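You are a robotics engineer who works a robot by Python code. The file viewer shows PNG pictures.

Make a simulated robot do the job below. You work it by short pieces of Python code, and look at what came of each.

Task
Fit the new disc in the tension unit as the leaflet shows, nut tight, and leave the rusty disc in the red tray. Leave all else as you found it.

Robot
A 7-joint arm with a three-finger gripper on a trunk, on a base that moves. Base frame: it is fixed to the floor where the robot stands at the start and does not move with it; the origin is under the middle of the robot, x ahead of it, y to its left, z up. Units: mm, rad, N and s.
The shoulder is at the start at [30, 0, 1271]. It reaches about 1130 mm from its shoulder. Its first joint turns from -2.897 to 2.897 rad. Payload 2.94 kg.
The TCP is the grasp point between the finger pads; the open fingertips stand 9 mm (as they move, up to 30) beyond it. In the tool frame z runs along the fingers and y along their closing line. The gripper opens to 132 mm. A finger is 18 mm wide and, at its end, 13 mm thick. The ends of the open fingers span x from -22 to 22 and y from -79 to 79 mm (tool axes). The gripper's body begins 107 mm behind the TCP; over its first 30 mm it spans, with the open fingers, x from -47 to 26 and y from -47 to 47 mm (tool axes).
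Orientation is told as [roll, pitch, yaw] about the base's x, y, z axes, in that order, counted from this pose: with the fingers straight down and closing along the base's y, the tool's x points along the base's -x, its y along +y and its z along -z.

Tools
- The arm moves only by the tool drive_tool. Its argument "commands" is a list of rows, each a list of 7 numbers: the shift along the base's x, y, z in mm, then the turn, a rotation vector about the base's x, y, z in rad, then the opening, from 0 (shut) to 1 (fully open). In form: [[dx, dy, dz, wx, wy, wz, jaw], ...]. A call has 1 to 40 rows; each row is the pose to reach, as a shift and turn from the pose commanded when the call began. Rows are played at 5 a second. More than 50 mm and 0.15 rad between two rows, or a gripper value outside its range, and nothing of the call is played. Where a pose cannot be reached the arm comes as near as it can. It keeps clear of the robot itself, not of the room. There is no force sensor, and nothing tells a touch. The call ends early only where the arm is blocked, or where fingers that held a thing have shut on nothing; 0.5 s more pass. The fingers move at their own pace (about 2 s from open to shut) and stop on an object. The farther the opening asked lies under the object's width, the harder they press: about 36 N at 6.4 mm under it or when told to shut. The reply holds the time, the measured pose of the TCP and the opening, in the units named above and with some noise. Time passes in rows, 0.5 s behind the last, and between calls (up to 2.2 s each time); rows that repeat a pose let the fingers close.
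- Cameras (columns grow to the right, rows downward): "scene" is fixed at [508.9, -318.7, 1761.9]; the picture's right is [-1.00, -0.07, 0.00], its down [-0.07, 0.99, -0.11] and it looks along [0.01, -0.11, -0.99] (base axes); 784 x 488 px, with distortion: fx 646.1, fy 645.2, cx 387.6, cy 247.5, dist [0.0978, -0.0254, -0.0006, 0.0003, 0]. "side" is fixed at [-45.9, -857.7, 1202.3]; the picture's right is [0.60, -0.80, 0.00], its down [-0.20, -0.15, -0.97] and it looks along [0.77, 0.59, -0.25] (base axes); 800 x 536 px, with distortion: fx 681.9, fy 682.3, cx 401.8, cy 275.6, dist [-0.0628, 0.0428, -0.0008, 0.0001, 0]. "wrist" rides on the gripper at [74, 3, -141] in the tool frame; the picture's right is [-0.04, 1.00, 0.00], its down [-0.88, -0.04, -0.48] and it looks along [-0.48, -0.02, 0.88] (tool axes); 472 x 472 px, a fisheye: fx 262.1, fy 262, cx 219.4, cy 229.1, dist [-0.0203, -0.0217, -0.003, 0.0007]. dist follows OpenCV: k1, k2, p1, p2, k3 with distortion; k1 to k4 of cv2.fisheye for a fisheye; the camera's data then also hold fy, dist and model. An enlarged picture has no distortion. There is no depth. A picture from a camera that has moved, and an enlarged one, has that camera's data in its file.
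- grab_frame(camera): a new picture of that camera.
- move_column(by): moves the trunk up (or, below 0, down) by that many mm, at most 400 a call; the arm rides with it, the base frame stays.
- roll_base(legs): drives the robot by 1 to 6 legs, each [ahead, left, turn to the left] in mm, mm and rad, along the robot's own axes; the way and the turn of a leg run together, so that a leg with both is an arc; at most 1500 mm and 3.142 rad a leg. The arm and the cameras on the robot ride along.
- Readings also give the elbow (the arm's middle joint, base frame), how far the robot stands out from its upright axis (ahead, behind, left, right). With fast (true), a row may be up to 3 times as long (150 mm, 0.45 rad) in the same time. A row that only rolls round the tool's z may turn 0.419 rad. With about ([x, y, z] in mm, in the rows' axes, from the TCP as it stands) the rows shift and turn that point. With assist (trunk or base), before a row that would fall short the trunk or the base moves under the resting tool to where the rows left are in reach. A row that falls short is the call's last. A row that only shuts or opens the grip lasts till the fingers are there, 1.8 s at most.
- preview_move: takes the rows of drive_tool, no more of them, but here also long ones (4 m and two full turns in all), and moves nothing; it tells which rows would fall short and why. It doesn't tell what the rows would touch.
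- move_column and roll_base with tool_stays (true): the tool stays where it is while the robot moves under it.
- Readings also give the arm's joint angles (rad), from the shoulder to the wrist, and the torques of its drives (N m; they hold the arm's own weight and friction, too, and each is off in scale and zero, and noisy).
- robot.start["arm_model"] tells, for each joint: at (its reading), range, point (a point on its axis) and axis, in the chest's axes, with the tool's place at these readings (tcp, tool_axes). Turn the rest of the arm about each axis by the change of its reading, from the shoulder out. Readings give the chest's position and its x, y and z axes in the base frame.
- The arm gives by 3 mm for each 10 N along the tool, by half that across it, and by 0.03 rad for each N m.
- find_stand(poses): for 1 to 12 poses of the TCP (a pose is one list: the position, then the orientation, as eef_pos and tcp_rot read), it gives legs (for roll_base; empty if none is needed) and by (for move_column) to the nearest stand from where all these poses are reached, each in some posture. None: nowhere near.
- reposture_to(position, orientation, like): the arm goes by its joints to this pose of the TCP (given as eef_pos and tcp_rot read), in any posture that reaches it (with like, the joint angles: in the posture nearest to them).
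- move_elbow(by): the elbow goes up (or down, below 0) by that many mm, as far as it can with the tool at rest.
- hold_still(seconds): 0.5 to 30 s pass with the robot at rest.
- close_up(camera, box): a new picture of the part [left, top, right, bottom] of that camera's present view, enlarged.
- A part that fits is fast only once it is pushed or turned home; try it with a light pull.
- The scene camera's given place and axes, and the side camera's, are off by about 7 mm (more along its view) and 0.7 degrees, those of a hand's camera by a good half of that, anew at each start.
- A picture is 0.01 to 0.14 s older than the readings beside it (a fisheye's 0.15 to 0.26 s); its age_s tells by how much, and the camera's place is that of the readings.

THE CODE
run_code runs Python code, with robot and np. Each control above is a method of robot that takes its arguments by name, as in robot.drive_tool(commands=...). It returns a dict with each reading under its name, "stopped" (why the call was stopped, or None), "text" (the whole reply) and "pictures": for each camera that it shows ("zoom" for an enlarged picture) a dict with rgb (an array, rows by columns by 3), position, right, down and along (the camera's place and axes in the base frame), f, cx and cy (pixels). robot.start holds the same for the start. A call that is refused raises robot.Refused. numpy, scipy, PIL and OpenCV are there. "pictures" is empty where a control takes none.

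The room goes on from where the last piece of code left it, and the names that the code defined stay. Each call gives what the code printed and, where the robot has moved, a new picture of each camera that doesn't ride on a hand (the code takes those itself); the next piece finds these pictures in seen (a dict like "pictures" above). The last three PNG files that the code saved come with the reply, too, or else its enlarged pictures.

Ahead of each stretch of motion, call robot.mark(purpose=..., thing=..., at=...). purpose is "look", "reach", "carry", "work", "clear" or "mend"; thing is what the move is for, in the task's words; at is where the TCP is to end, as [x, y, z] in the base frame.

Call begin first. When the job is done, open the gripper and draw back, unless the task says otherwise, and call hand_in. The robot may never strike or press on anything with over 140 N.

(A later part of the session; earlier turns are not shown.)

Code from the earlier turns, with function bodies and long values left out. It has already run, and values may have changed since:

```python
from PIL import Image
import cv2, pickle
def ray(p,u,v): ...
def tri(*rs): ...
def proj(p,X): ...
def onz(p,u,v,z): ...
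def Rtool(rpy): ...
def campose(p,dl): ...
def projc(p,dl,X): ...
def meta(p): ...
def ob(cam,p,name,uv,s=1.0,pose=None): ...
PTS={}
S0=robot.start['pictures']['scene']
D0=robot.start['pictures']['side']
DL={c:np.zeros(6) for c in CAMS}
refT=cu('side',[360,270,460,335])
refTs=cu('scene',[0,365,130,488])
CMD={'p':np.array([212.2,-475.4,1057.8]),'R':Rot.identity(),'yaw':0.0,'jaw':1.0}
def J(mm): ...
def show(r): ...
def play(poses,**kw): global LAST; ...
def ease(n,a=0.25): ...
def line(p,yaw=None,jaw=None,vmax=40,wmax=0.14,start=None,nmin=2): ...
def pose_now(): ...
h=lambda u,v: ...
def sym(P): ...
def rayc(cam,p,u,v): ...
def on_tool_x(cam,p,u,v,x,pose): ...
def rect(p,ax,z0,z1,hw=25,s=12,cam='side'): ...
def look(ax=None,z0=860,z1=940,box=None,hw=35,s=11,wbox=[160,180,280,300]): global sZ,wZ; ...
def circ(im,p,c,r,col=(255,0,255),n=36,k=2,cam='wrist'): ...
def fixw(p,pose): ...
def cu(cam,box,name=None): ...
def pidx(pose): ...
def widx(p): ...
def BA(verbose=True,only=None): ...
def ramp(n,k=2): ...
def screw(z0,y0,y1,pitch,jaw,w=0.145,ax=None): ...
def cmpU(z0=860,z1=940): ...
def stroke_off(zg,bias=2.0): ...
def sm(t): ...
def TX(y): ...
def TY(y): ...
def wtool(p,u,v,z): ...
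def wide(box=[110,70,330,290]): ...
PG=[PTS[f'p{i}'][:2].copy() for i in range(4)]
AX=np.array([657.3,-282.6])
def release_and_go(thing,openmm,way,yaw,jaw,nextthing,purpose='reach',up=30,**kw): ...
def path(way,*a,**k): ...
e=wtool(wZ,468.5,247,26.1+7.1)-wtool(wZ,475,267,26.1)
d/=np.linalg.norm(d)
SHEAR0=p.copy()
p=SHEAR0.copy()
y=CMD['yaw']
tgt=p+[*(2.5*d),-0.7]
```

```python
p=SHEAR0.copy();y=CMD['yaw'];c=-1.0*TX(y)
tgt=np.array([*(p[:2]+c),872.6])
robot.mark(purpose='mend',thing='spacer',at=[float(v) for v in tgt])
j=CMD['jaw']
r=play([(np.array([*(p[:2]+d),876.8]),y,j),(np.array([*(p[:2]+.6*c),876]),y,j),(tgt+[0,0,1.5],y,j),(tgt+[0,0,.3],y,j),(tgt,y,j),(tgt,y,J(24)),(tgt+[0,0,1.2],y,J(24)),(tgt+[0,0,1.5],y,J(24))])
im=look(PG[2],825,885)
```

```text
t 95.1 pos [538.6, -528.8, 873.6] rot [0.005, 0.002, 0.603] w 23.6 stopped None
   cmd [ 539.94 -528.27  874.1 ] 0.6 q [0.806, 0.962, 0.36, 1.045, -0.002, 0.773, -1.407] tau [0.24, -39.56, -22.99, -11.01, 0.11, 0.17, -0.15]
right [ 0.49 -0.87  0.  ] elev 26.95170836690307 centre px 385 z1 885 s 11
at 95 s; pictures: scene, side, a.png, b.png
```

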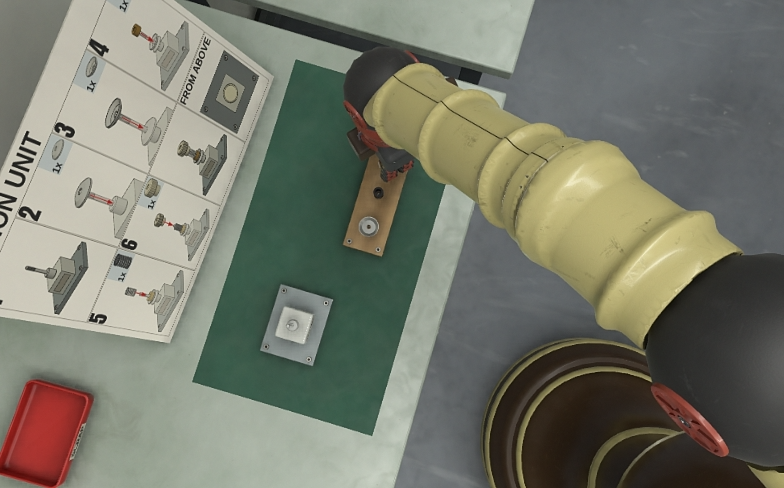

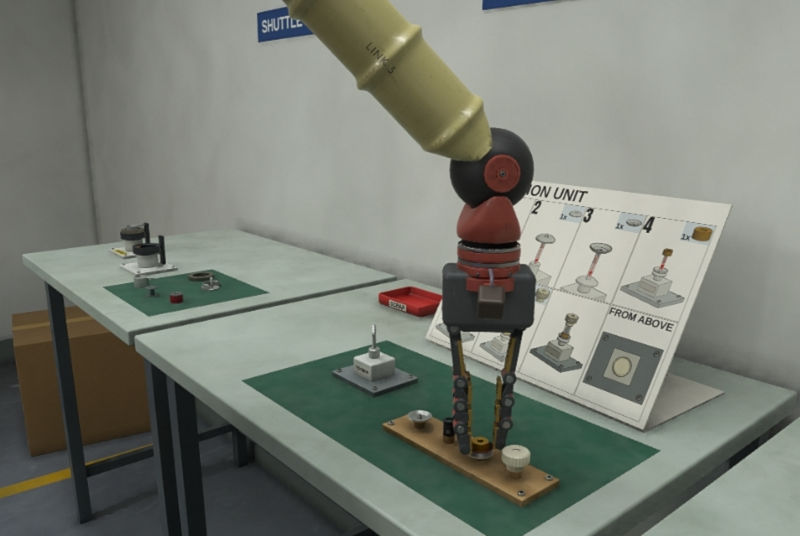

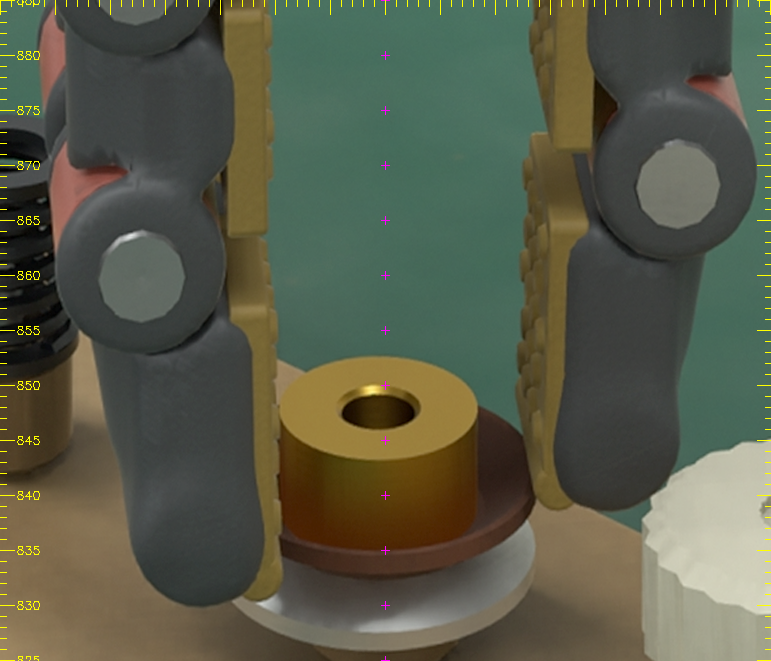

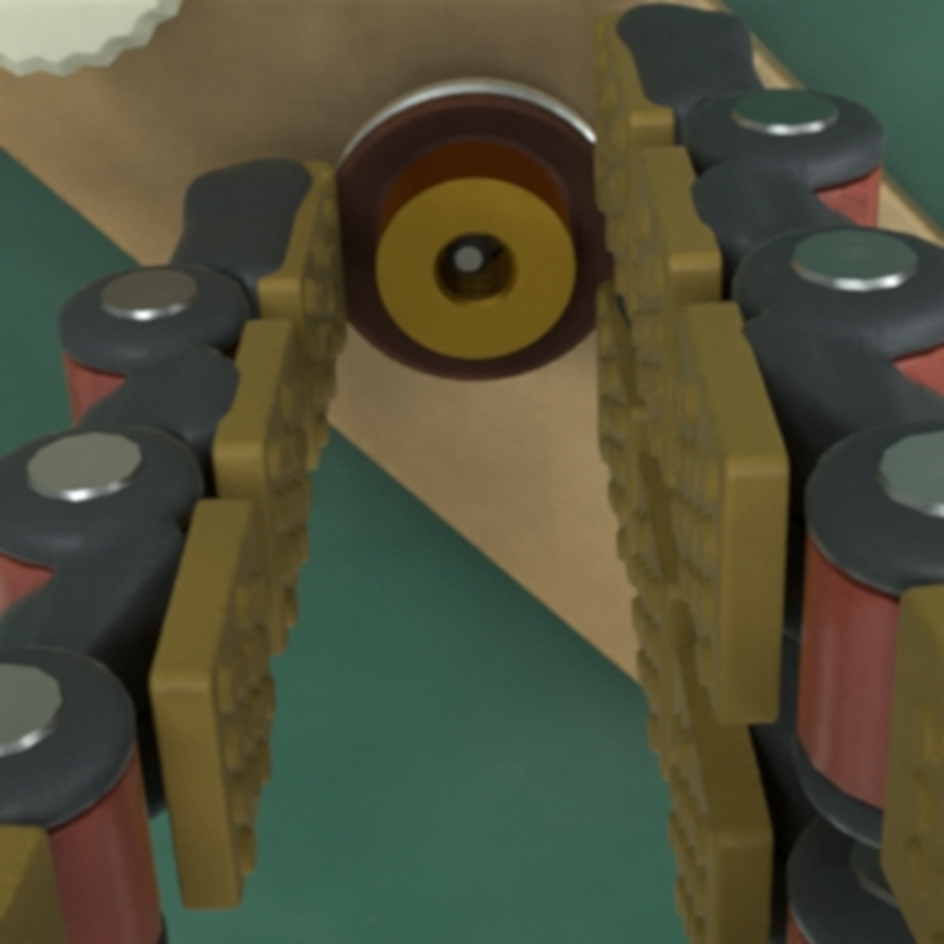

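```python
p=CMD['p'].copy();y=CMD['yaw'];j=J(13.5)
robot.mark(purpose='mend',thing='spacer',at=[float(v) for v in p+[0,0,4]])
r=play([(p+[0,0,.4],y,CMD['jaw']),(p+[0,0,.4],y,j),(p+[0,0,.5],y,j)]+[(p+[0,0,z],y,j) for z in(1.2,2.6,3.7,3.95,4)])
im=look(PG[2],825,885)
```

```text
t 97.3 pos [538.9, -528.3, 877.5] rot [0.002, -0.005, 0.604] w 16.4 stopped None
   cmd [ 539.94 -528.27  878.1 ] 0.6 q [0.808, 0.953, 0.361, 1.052, 0.009, 0.77, -1.415] tau [-0.24, -39.37, -23.2, -11.16, -0.02, 0.16, -0.1]
right [ 0.49 -0.87  0.  ] elev 26.95170836690307 centre px 385 z1 885 s 11
at 97 s; pictures: scene, side, a.png, b.png
```

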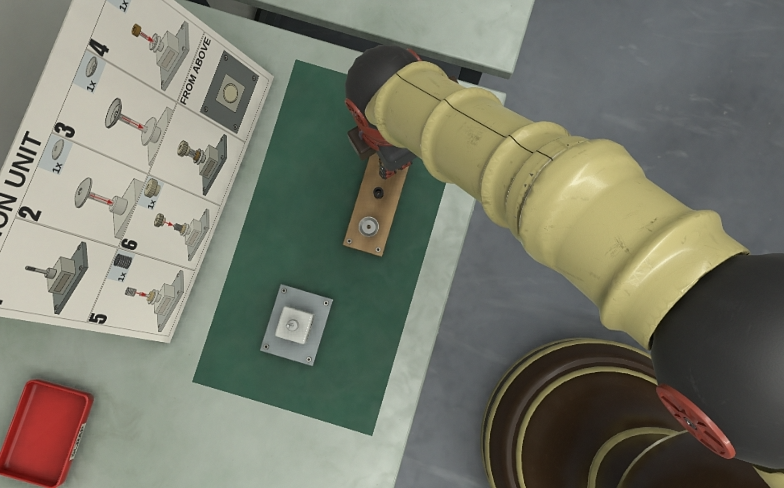

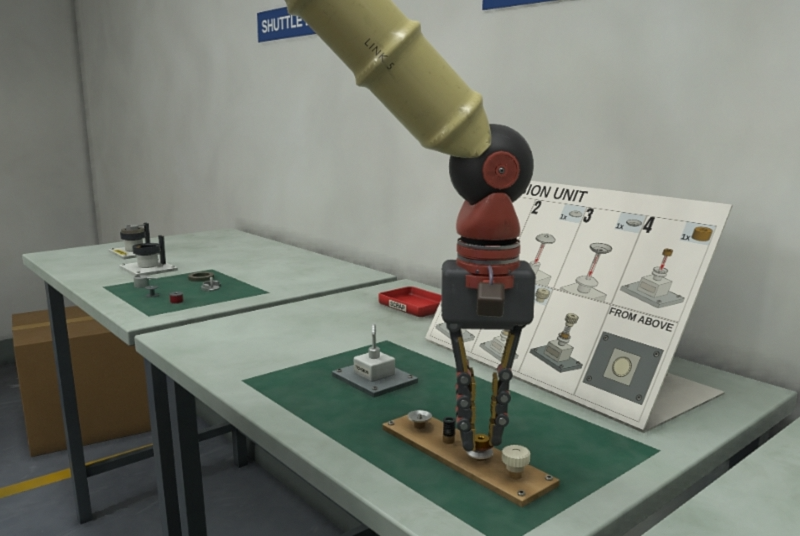

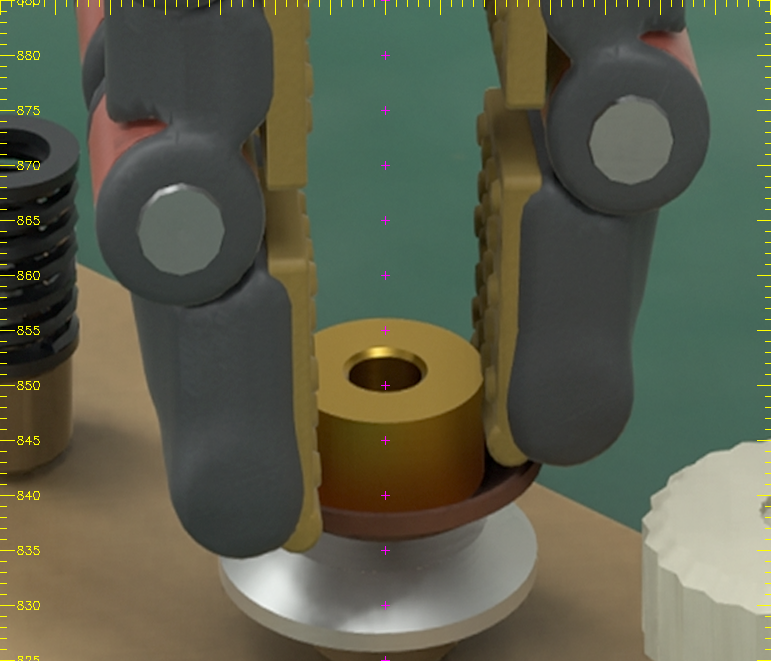

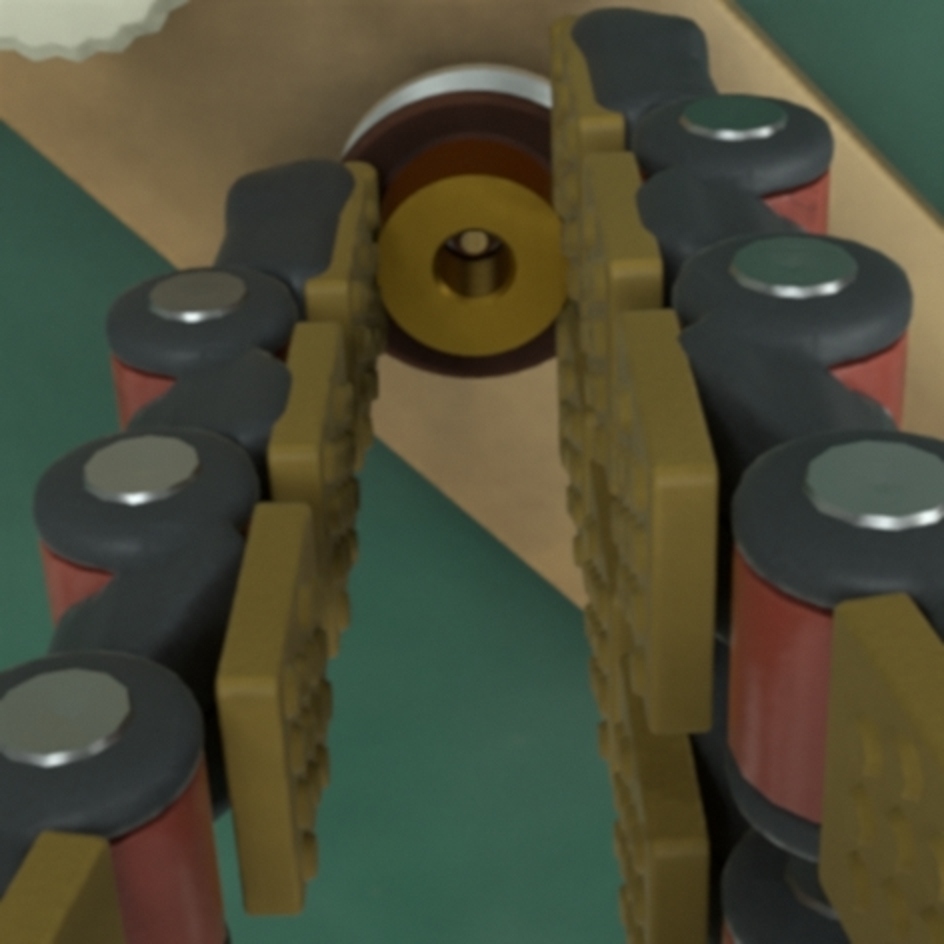

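```python
p=CMD['p'].copy();y=CMD['yaw'];j=J(9);d=np.array([-.74,-.67]);SHEAR1=p.copy()
robot.mark(purpose='mend',thing='rusty disc',at=[float(v) for v in p+[*(3.5*d),.3]])
r=play([(p,y,j)]+[(p+[*(a*d),.3],y,j) for a in(.4,1.2,2,2.8,3.4,3.5)])
im=look(PG[2],825,885)
```

```text
t 99.8 pos [536.8, -531.0, 878.3] rot [-0.002, -0.001, 0.604] w 16.4 stopped None
   cmd [ 537.35 -530.61  878.4 ] 0.6 q [0.81, 0.948, 0.363, 1.058, 0.0, 0.763, -1.414] tau [-1.28, -39.0, -23.23, -11.03, -0.24, 0.2, -0.03]
right [ 0.49 -0.87  0.  ] elev 26.95170836690307 centre px 385 z1 885 s 11
at 100 s; pictures: scene, side, a.png, b.png
```

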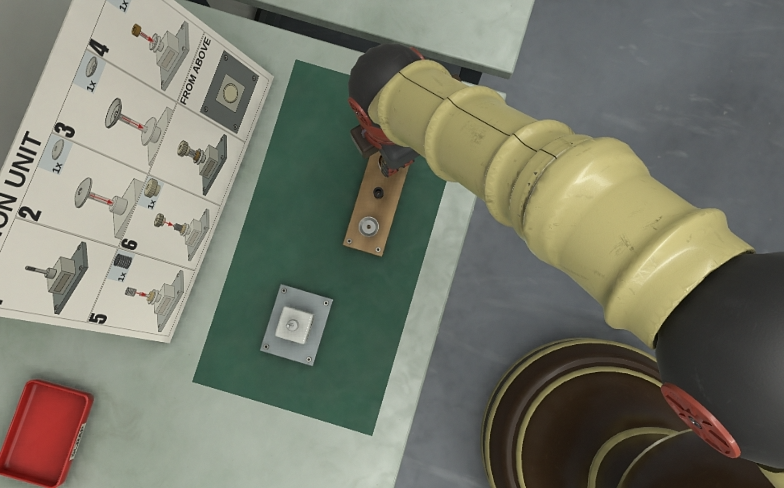

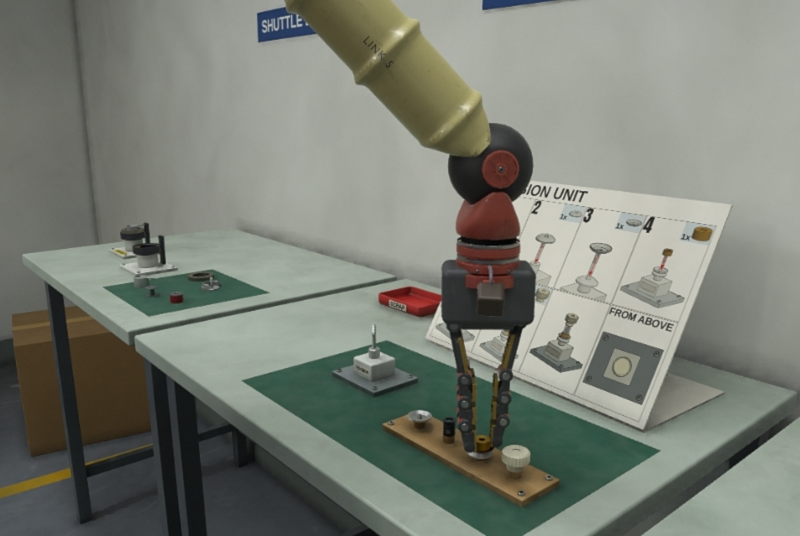

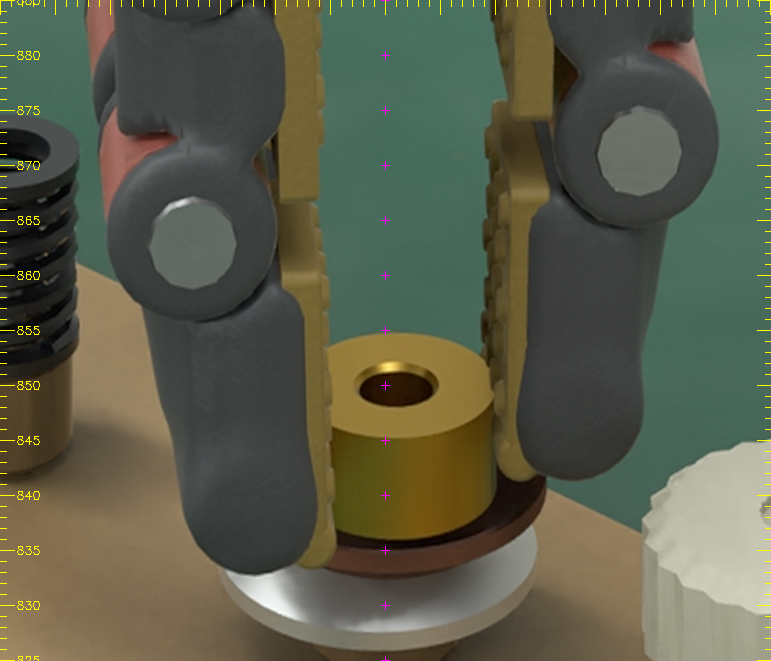

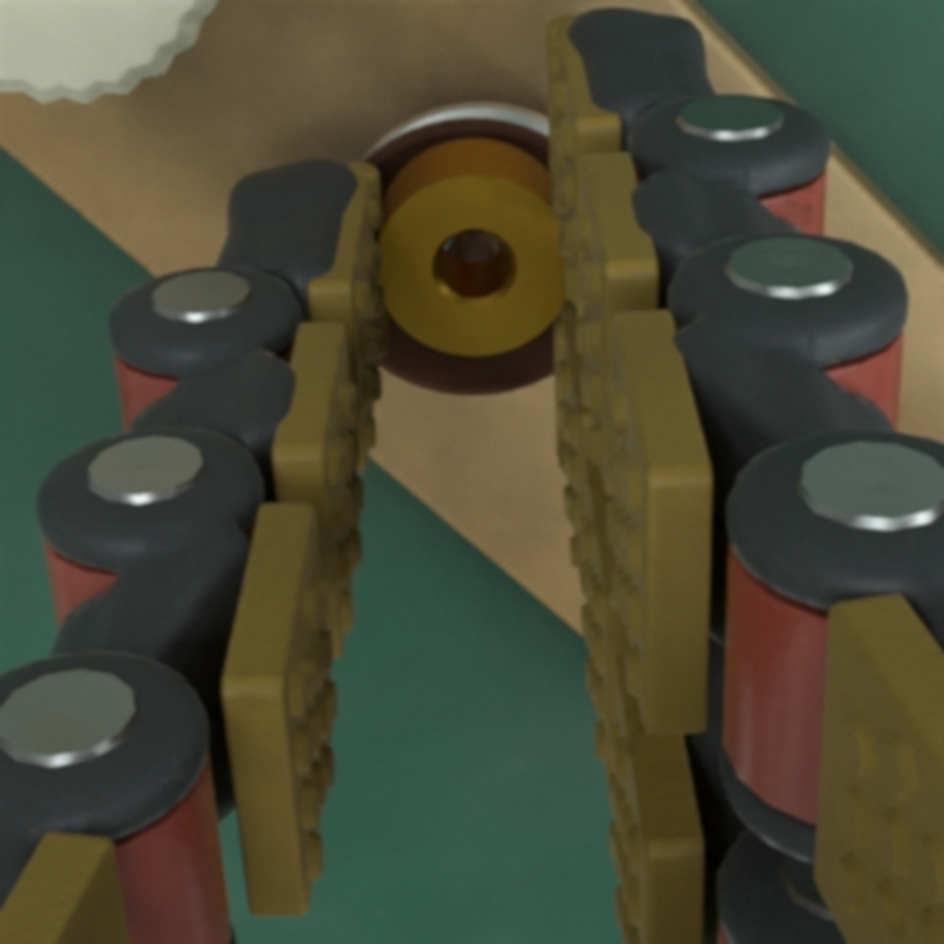

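```python
print([PTS[k] for k in('m1','m2','m3','m4')])
SP=np.array([626.,-480.]);zm=np.mean([PTS[k][2] for k in('m1','m2','m3','m4')])
tgt=[*SP,zm+35.3]
robot.mark(purpose='carry',thing='spacer',at=[float(v) for v in tgt])
rows=path([[*CMD['p'][:2],905],[*SP,900],tgt],0.6,rad=[18,25],acc=4,v0=1);print(len(rows))
r=play(rows)
im=look(SP,810,870)
Image.fromarray(rect(cu('side',[448,425,516,470]),PG[2],820,860,25,14)).save('c.png')
```

```text
[array([ 426.44, -617.73,  819.43]), array([ 687.67, -677.31,  819.4 ]), array([ 539.68, -132.44,  819.42]), array([ 800.85, -192.66,  819.41])]
17
t 103.8 pos [625.5, -478.0, 854.5] rot [-0.002, -0.001, 0.604] w 16.4 stopped None
   cmd [ 626.   -480.    854.72] 0.6 q [0.679, 1.075, 0.314, 0.925, 0.0, 0.819, -1.281] tau [0.38, -41.63, -23.94, -11.37, -0.05, 0.17, -0.1]
right [ 0.49 -0.87  0.  ] elev 24.854999434083304 centre px 385 z1 870 s 11
right [ 0.49 -0.87  0.  ] elev 27.94988561805604 centre px 350 z1 860 s 14
at 104 s; pictures: scene, side, a.png, b.png, c.png
```

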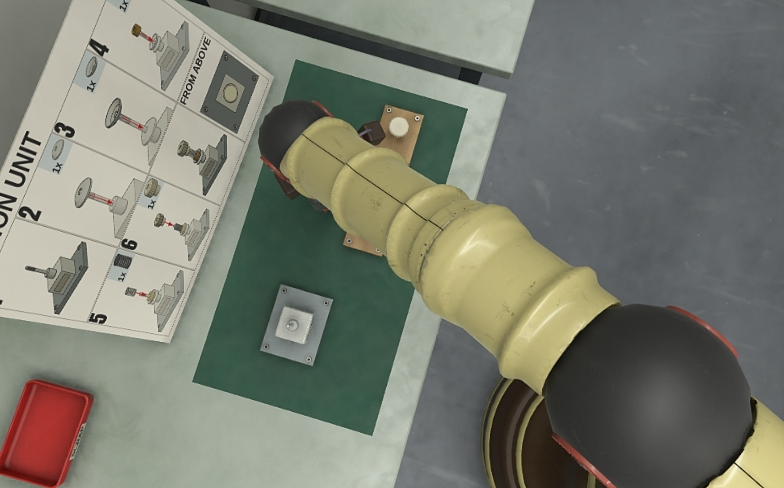

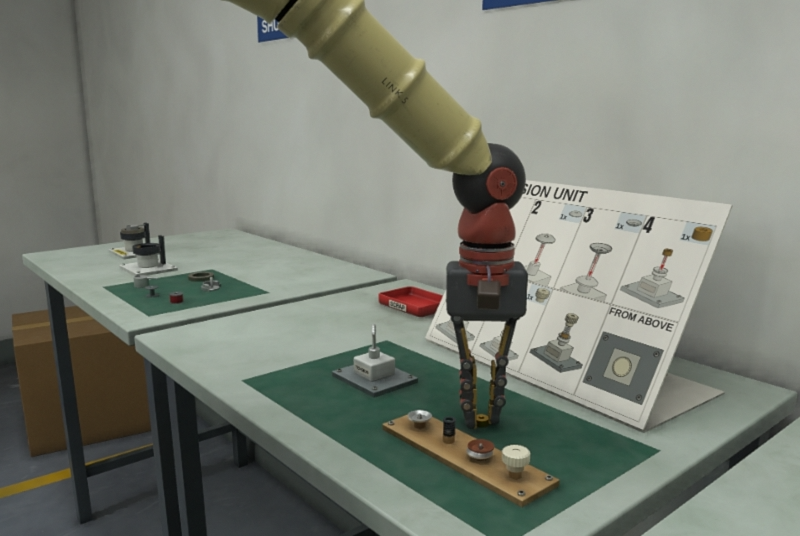

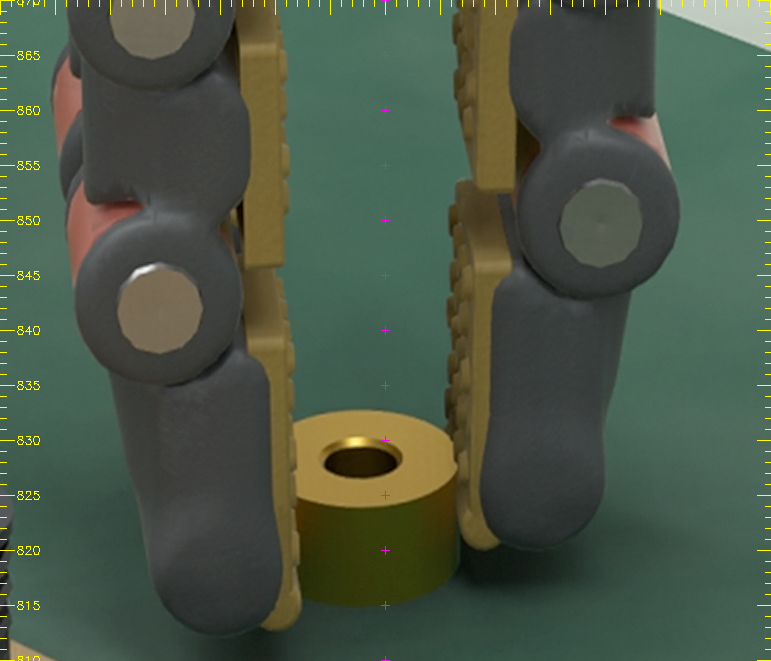

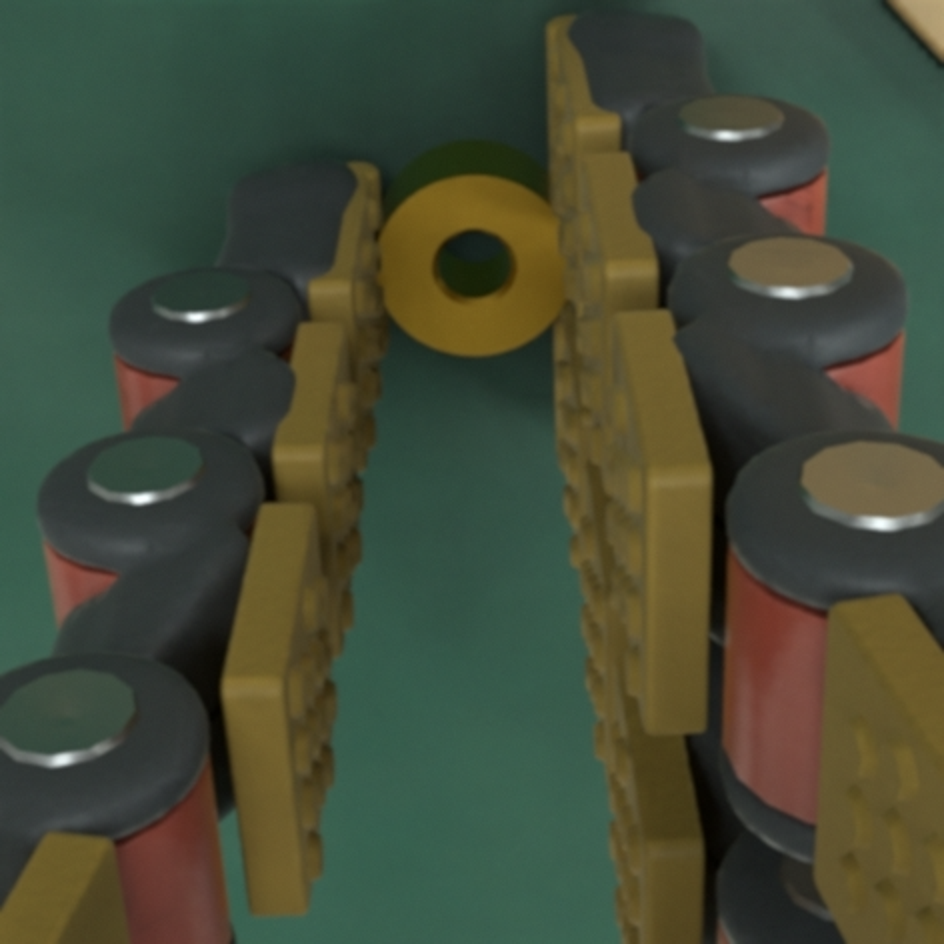

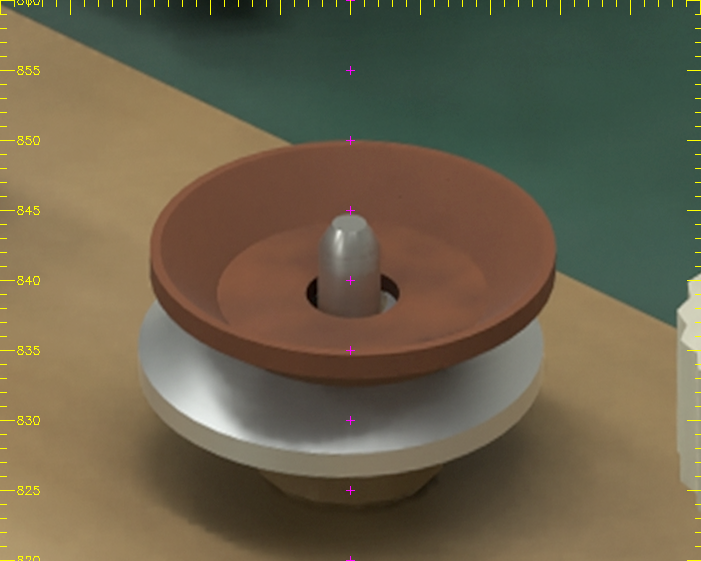

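```python
SPCPOSE=(CMD['p'].copy(),CMD['yaw'])
Image.fromarray(refT['rgb']).save('a.png');Image.fromarray(refTs['rgb']).save('b.png')
def onzc(cam,p,u,v,z):
    o,d=rayc(cam,p,u,v);return o+d*(z-o[2])/d[2]
T=onzc('scene',S0,54,429,830);print(T)
for dx in(0,-30,-60):
    print(dx,robot.preview_move(commands=[[T[0]+dx-CMD['p'][0],T[1]-CMD['p'][1],60,0,0,0,.2],[T[0]+dx-CMD['p'][0],T[1]-CMD['p'][1],5,0,0,0,.2]])['text'])
print(robot.find_stand(poses=[[float(T[0]),float(T[1]),860,0,0,0.6],[*map(float,AX),930,0,0,0.6],[*map(float,PG[3]),870,0,0,.5]])['text'])
```

```text
[ 992.54 -113.37  830.  ]
0 would fall short: row 1, 2 (row 1: the arm is stretched; short by 197.0 mm and 0.0 rad; no clear posture reaches the last pose from here; it does with the base 200.0 mm ahead and 0.0 to the left; with assist the robot looks for a place from which the rows are in reach)
-30 would fall short: row 1, 2 (row 1: the arm is stretched; short by 147.0 mm and 0.0 rad; no clear posture reaches the last pose from here; it does with the base 200.0 mm ahead and 0.0 to the left; with assist the robot looks for a place from which the rows are in reach)
-60 would fall short: row 1, 2 (row 1: the arm is stretched; short by 93.0 mm and 0.0 rad; no clear posture reaches the last pose from here; it does with the base 200.0 mm ahead and 0.0 to the left; it does with the tool turned by [-0.105, -0.506, 0.0] rad about the base axes; with assist the robot looks for a place from which the rows are in reach)
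legs: [[300.0, 0.0, 0.0]]
by: 0.0
at 104 s; pictures: scene, side, a.png, b.png
```

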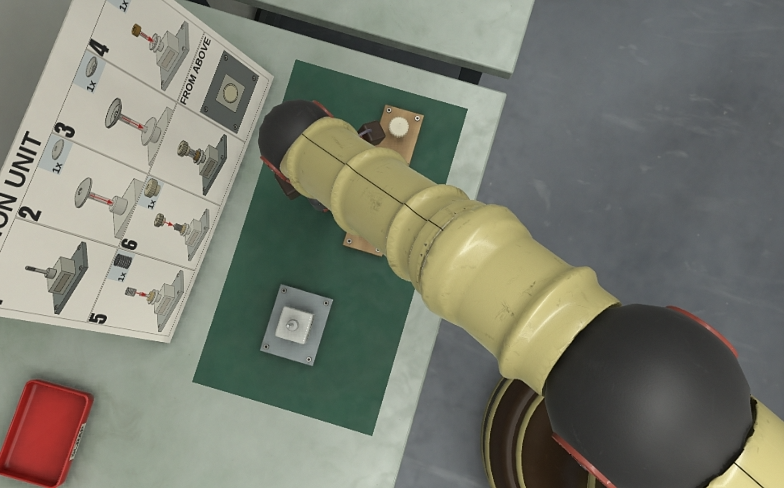

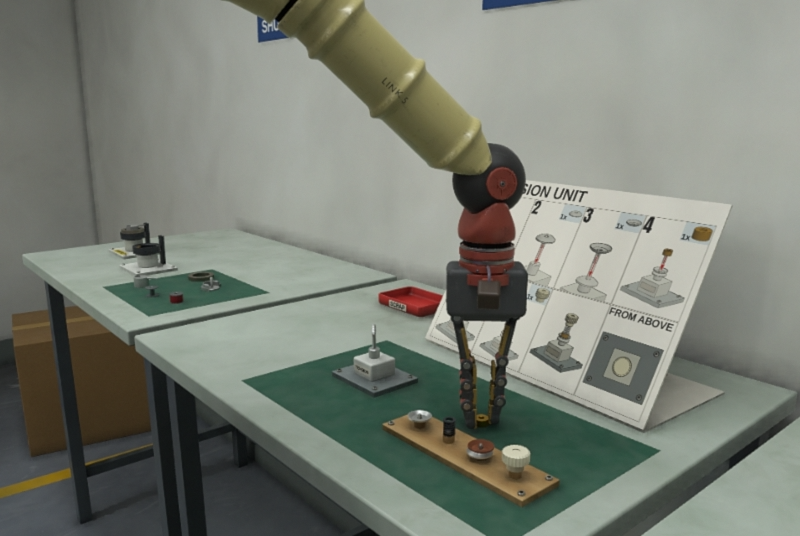

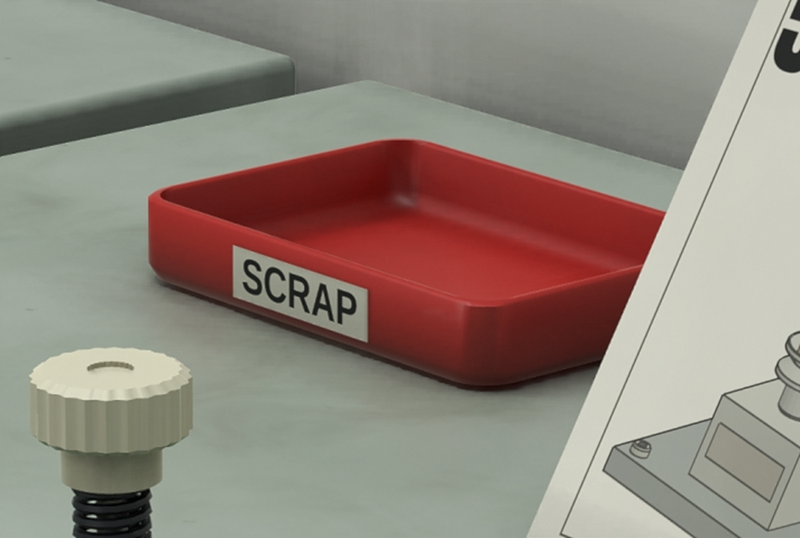

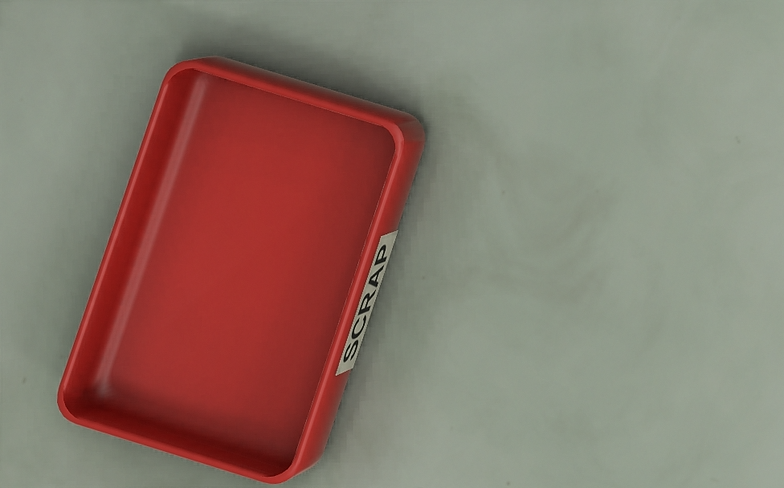

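```python
def rayraw(cam,p,u,v):
    K=np.array([[p['f'],0,p['cx']],[0,p['fy'],p['cy']],[0,0,1]]);x,y=cv2.undistortPoints(np.array([[[u,v]]],float),K,np.array(p['dist'],float))[0,0]
    o,R=campose(p,DL[cam]);d=R@np.array([x,y,1]);return o,d/np.linalg.norm(d)
def rawz(cam,p,u,v,z):
    o,d=rayraw(cam,p,u,v);return o+d*(z-o[2])/d[2]
for a,b in[((382,234),(367,290)),((337,375),(233,246)),((398,230),(367,341))]: print('label',tri(rayc('scene',refTs,*a),rayc('side',refT,*b)))
print('tray rim',[onzc('scene',refTs,*q,844) for q in[(172,56),(410,120),(287,490),(52,415)]])
print('table edge',rawz('scene',S0,505,94,819),rawz('scene',S0,393,487,819),rawz('side',D0,135,333,819))
print('leaflet foot',rawz('scene',S0,170,343,820),rawz('scene',S0,274,77,820))
print('legs',rawz('side',D0,82,520,0))
y=0.6;xy=PG[2]+0.25*np.array([.49,-.87])-0.4*TY(y)+[0.3,-0.9]
r=release_and_go('spacer',27,[[*SP,905],[*xy,910],[*xy,870.2]],y,J(39),'rusty disc',rad=[25,20],up=15)
im=look(PG[2],820,880)
```

```text
label (array([ 939.41, -130.96,  837.36]), [0.193824364479651, 0.193824364479584])
label (array([950.44, -82.14, 837.23]), [0.14902424373610204, 0.1490242437358867])
label (array([ 939.81, -130.38,  824.6 ]), [0.044360290497331034, 0.044360290497610796])
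tray rim [array([1016.91, -188.7 ,  844.  ]), array([ 930.77, -171.94,  844.  ]), array([960.41, -44.05, 844.  ]), array([1044.96,  -63.94,  844.  ])]
table edge [ 372.22 -643.04  819.  ] [504.73 -64.71 819.  ] [568.4  183.28 819.  ]
leaflet foot [ 837.56 -245.7   820.  ] [ 718.6  -649.03  820.  ]
legs [799.96 978.43   0.  ]
t 104.6 pos [625.6, -478.2, 854.4] rot [-0.001, -0.001, 0.604] w 27.3 stopped None
   cmd [ 626.   -480.    854.72] 0.6 q [0.679, 1.079, 0.312, 0.922, 0.0, 0.822, -1.281] tau [-0.82, -41.45, -22.59, -11.29, -0.11, -0.01, -0.04]
13
t 107.3 pos [539.1, -528.9, 868.7] rot [-0.001, -0.003, 0.604] w 39.0 stopped None
   cmd [ 539.87 -528.27  870.2 ] 0.6 q [0.806, 0.958, 0.374, 1.045, 0.003, 0.757, -1.412] tau [0.6, -40.16, -23.72, -10.98, 0.11, 0.07, -0.2]
right [ 0.49 -0.87  0.  ] elev 27.286440949158806 centre px 385 z1 880 s 11
at 107 s; pictures: scene, side, a.png, b.png
```

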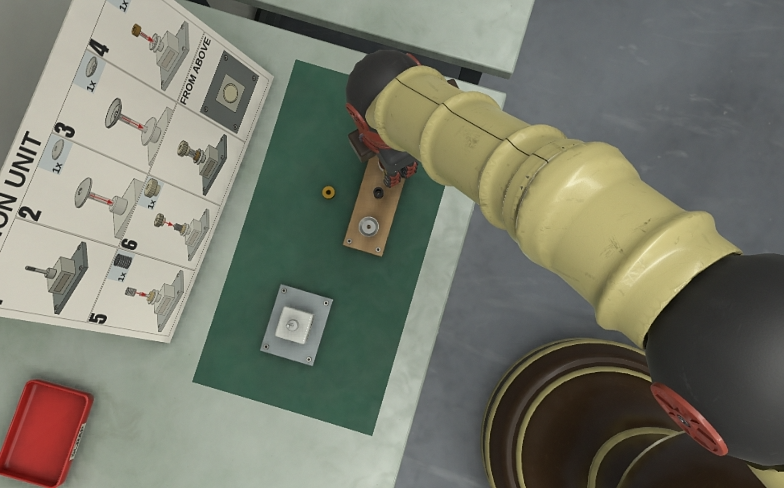

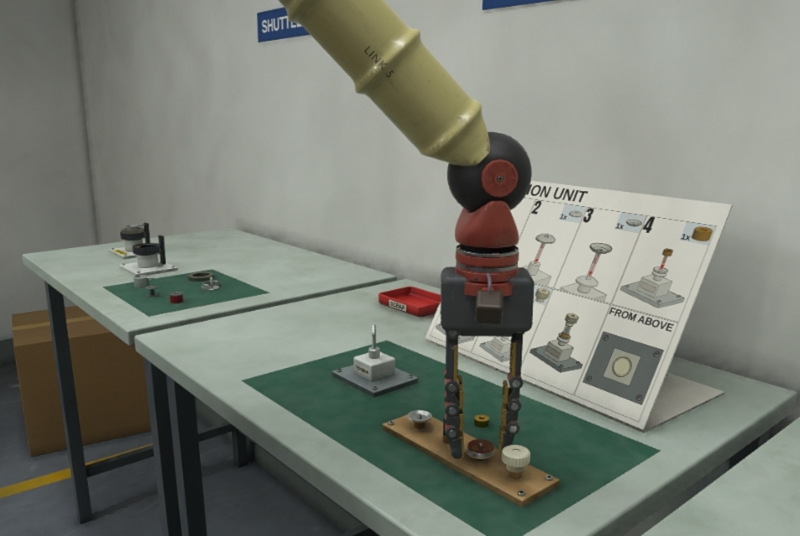

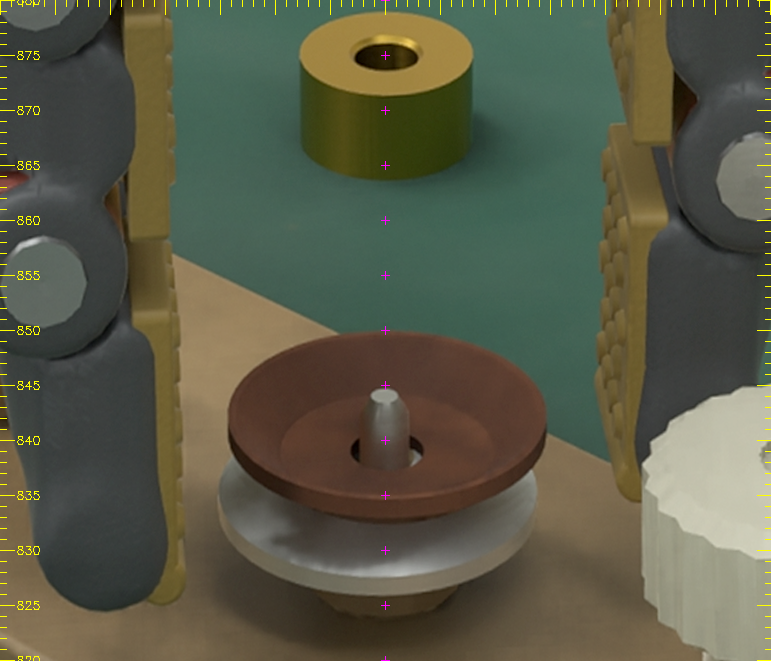

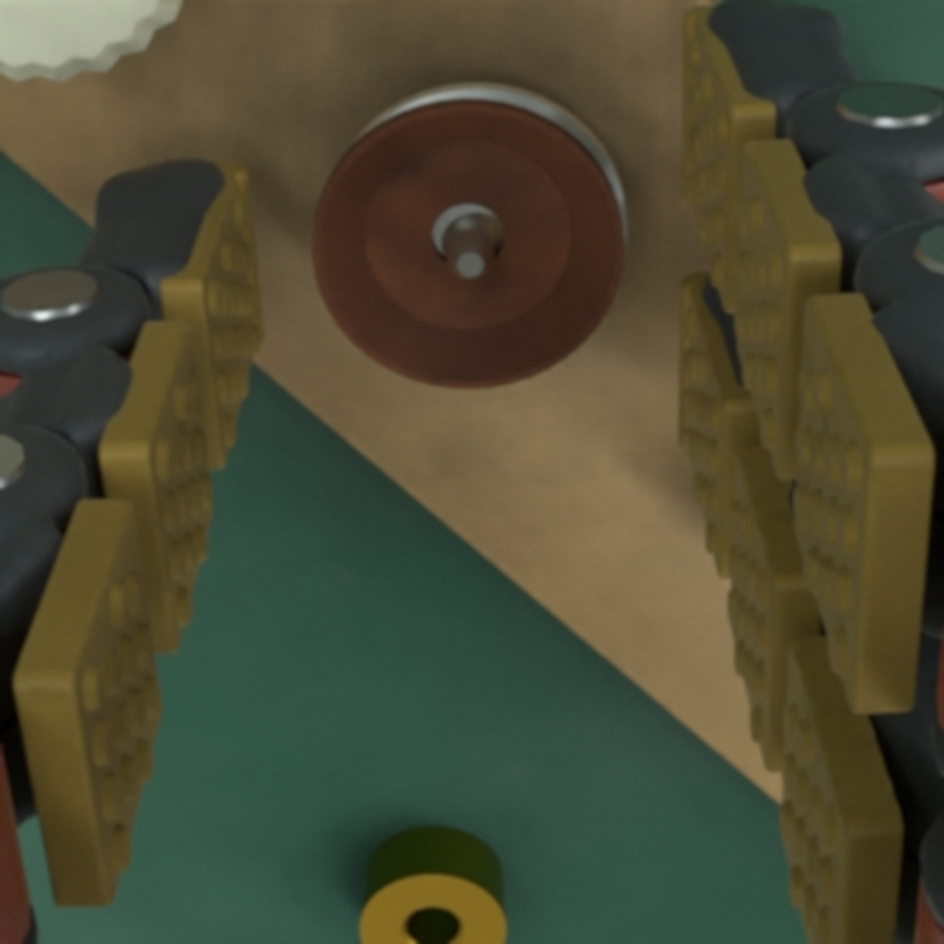

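```python
print(wtool(wZ,469,246,27.6),wtool(wZ,470,263,26.2))
p=CMD['p'].copy();y=CMD['yaw'];j=J(23)
robot.mark(purpose='carry',thing='rusty disc',at=[980,-112,856])
r=play([(p,y,j),(p+[0,0,.1],y,j)]+[(p+[0,0,z],y,j) for z in(1,2.8,4,4.2)])
im=look(PG[2],820,880)
```

```text
[ 0.78  0.29 27.6 ] [-0.29  0.33 26.2 ]
t 109.5 pos [538.9, -527.1, 872.3] rot [0.002, -0.002, 0.601] w 27.4 stopped None
   cmd [ 539.87 -528.27  874.4 ] 0.6 q [0.806, 0.955, 0.372, 1.047, 0.003, 0.764, -1.412] tau [-0.44, -39.63, -23.23, -11.04, -0.09, 0.19, -0.06]
right [ 0.49 -0.87  0.  ] elev 27.286440949158806 centre px 385 z1 880 s 11
at 110 s; pictures: scene, side, a.png, b.png
```

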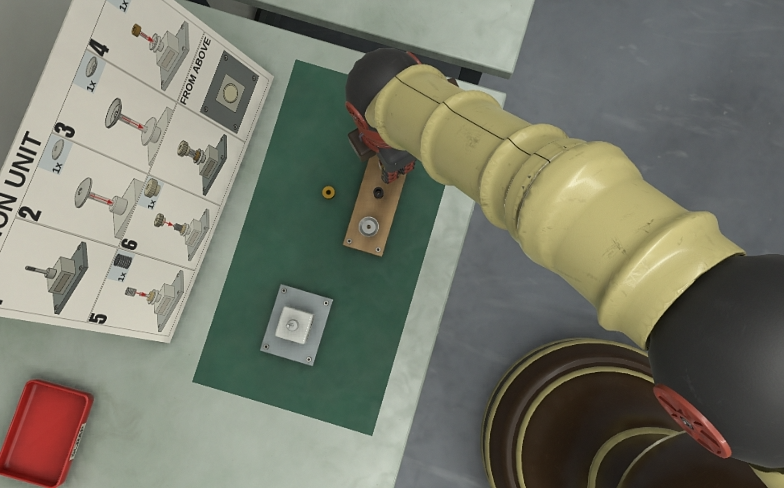

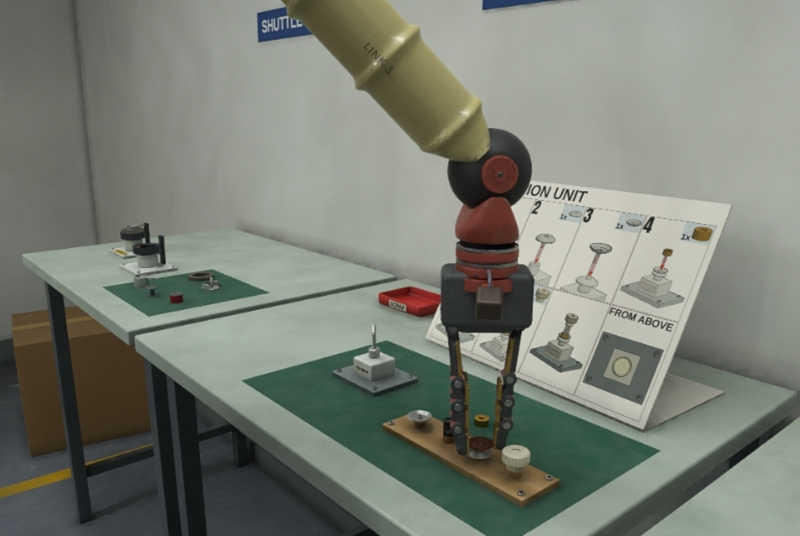

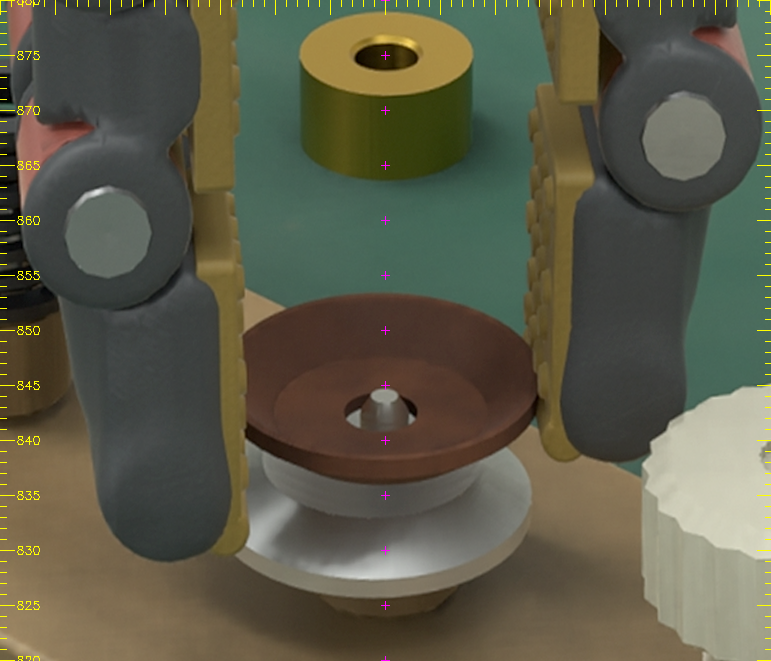

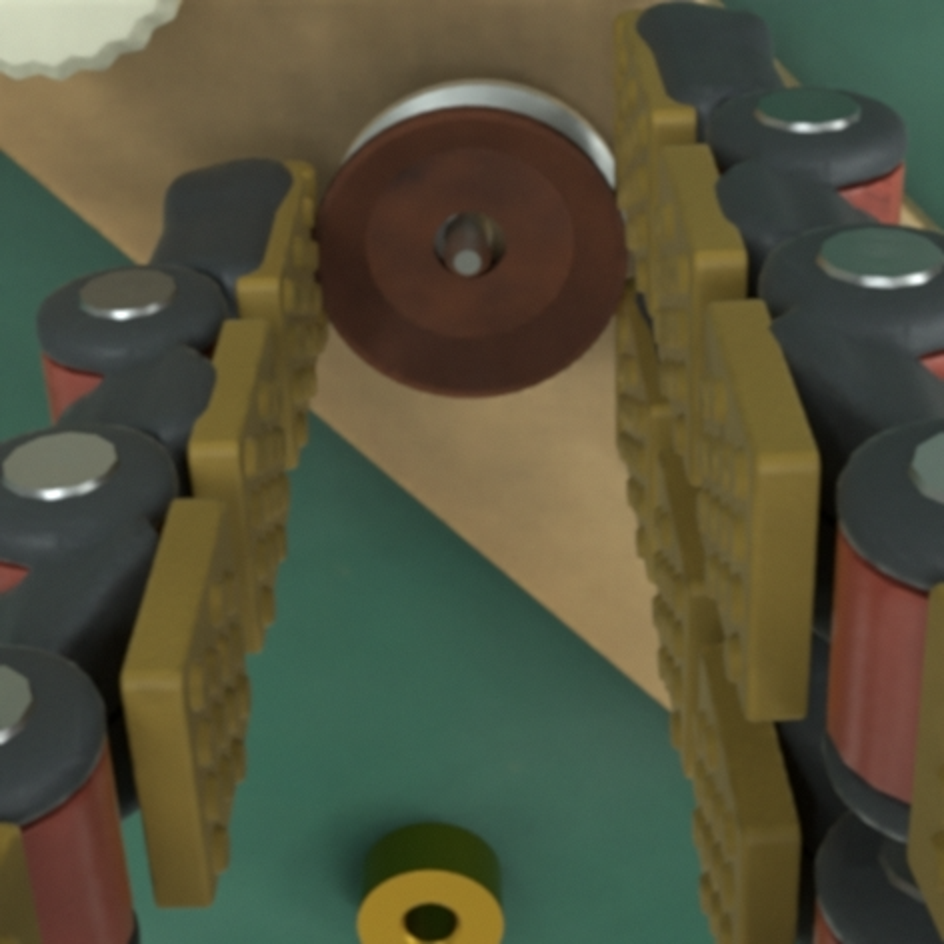

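```python
A=np.array([774.,-116,935])
print(robot.preview_move(commands=[[*map(float,A-CMD['p']),0,0,-.6,CMD['jaw']],[*map(float,A-CMD['p']-[0,0,82]),0,0,-.6,CMD['jaw']]])['text'])
rows=path([[*CMD['p'][:2],925],[660,-320,975],A],0.0,rad=[35,90],yspan=(40,20));print(len(rows))
r=play(rows)
w=robot.grab_frame(camera='wrist')['pictures']['wrist'];Image.fromarray(w['rgb']).resize((944,944),Image.BICUBIC).save('b.png')
print(r['text'])
```

```text
every row is in reach
23
t 114.2 pos [774.1, -116.2, 933.5] rot [0.003, 0.002, -0.001] w 27.4 stopped None
   cmd [ 774. -116.  935.] 0.0 q [0.157, 0.908, 0.335, 1.023, 0.005, 0.873, -0.157] tau [-0.68, -39.28, -23.59, -11.71, 0.16, 0.04, -0.12]
time: 114.2
eef_pos: [774.1, -116.2, 933.5]
tcp_rot: [0.003, 0.002, -0.001]
gripper_width: 27.4
joint angles: [0.157, 0.908, 0.335, 1.023, 0.005, 0.873, -0.157]
joint torques: [-0.68, -39.28, -23.59, -11.71, 0.16, 0.04, -0.12]
elbow: [426.0, -62.3, 1440.3]
joints allow a turn about the tool's z of: [3.142, -2.793]
trunk travel left (down, up): [-334.0, 206.0]
robot x, y, heading: [-0.5, 0.8, -0.001]
stands out: [831.0, 270.0, 274.0, 270.0]
chest position: [8.8, -0.0, 1269.2]
chest axes: [[1.0, 0.0, -0.0069], [0.0, 1.0, 0.0], [0.0069, 0.0, 1.0]]
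at 114 s; pictures: scene, side, b.png
```

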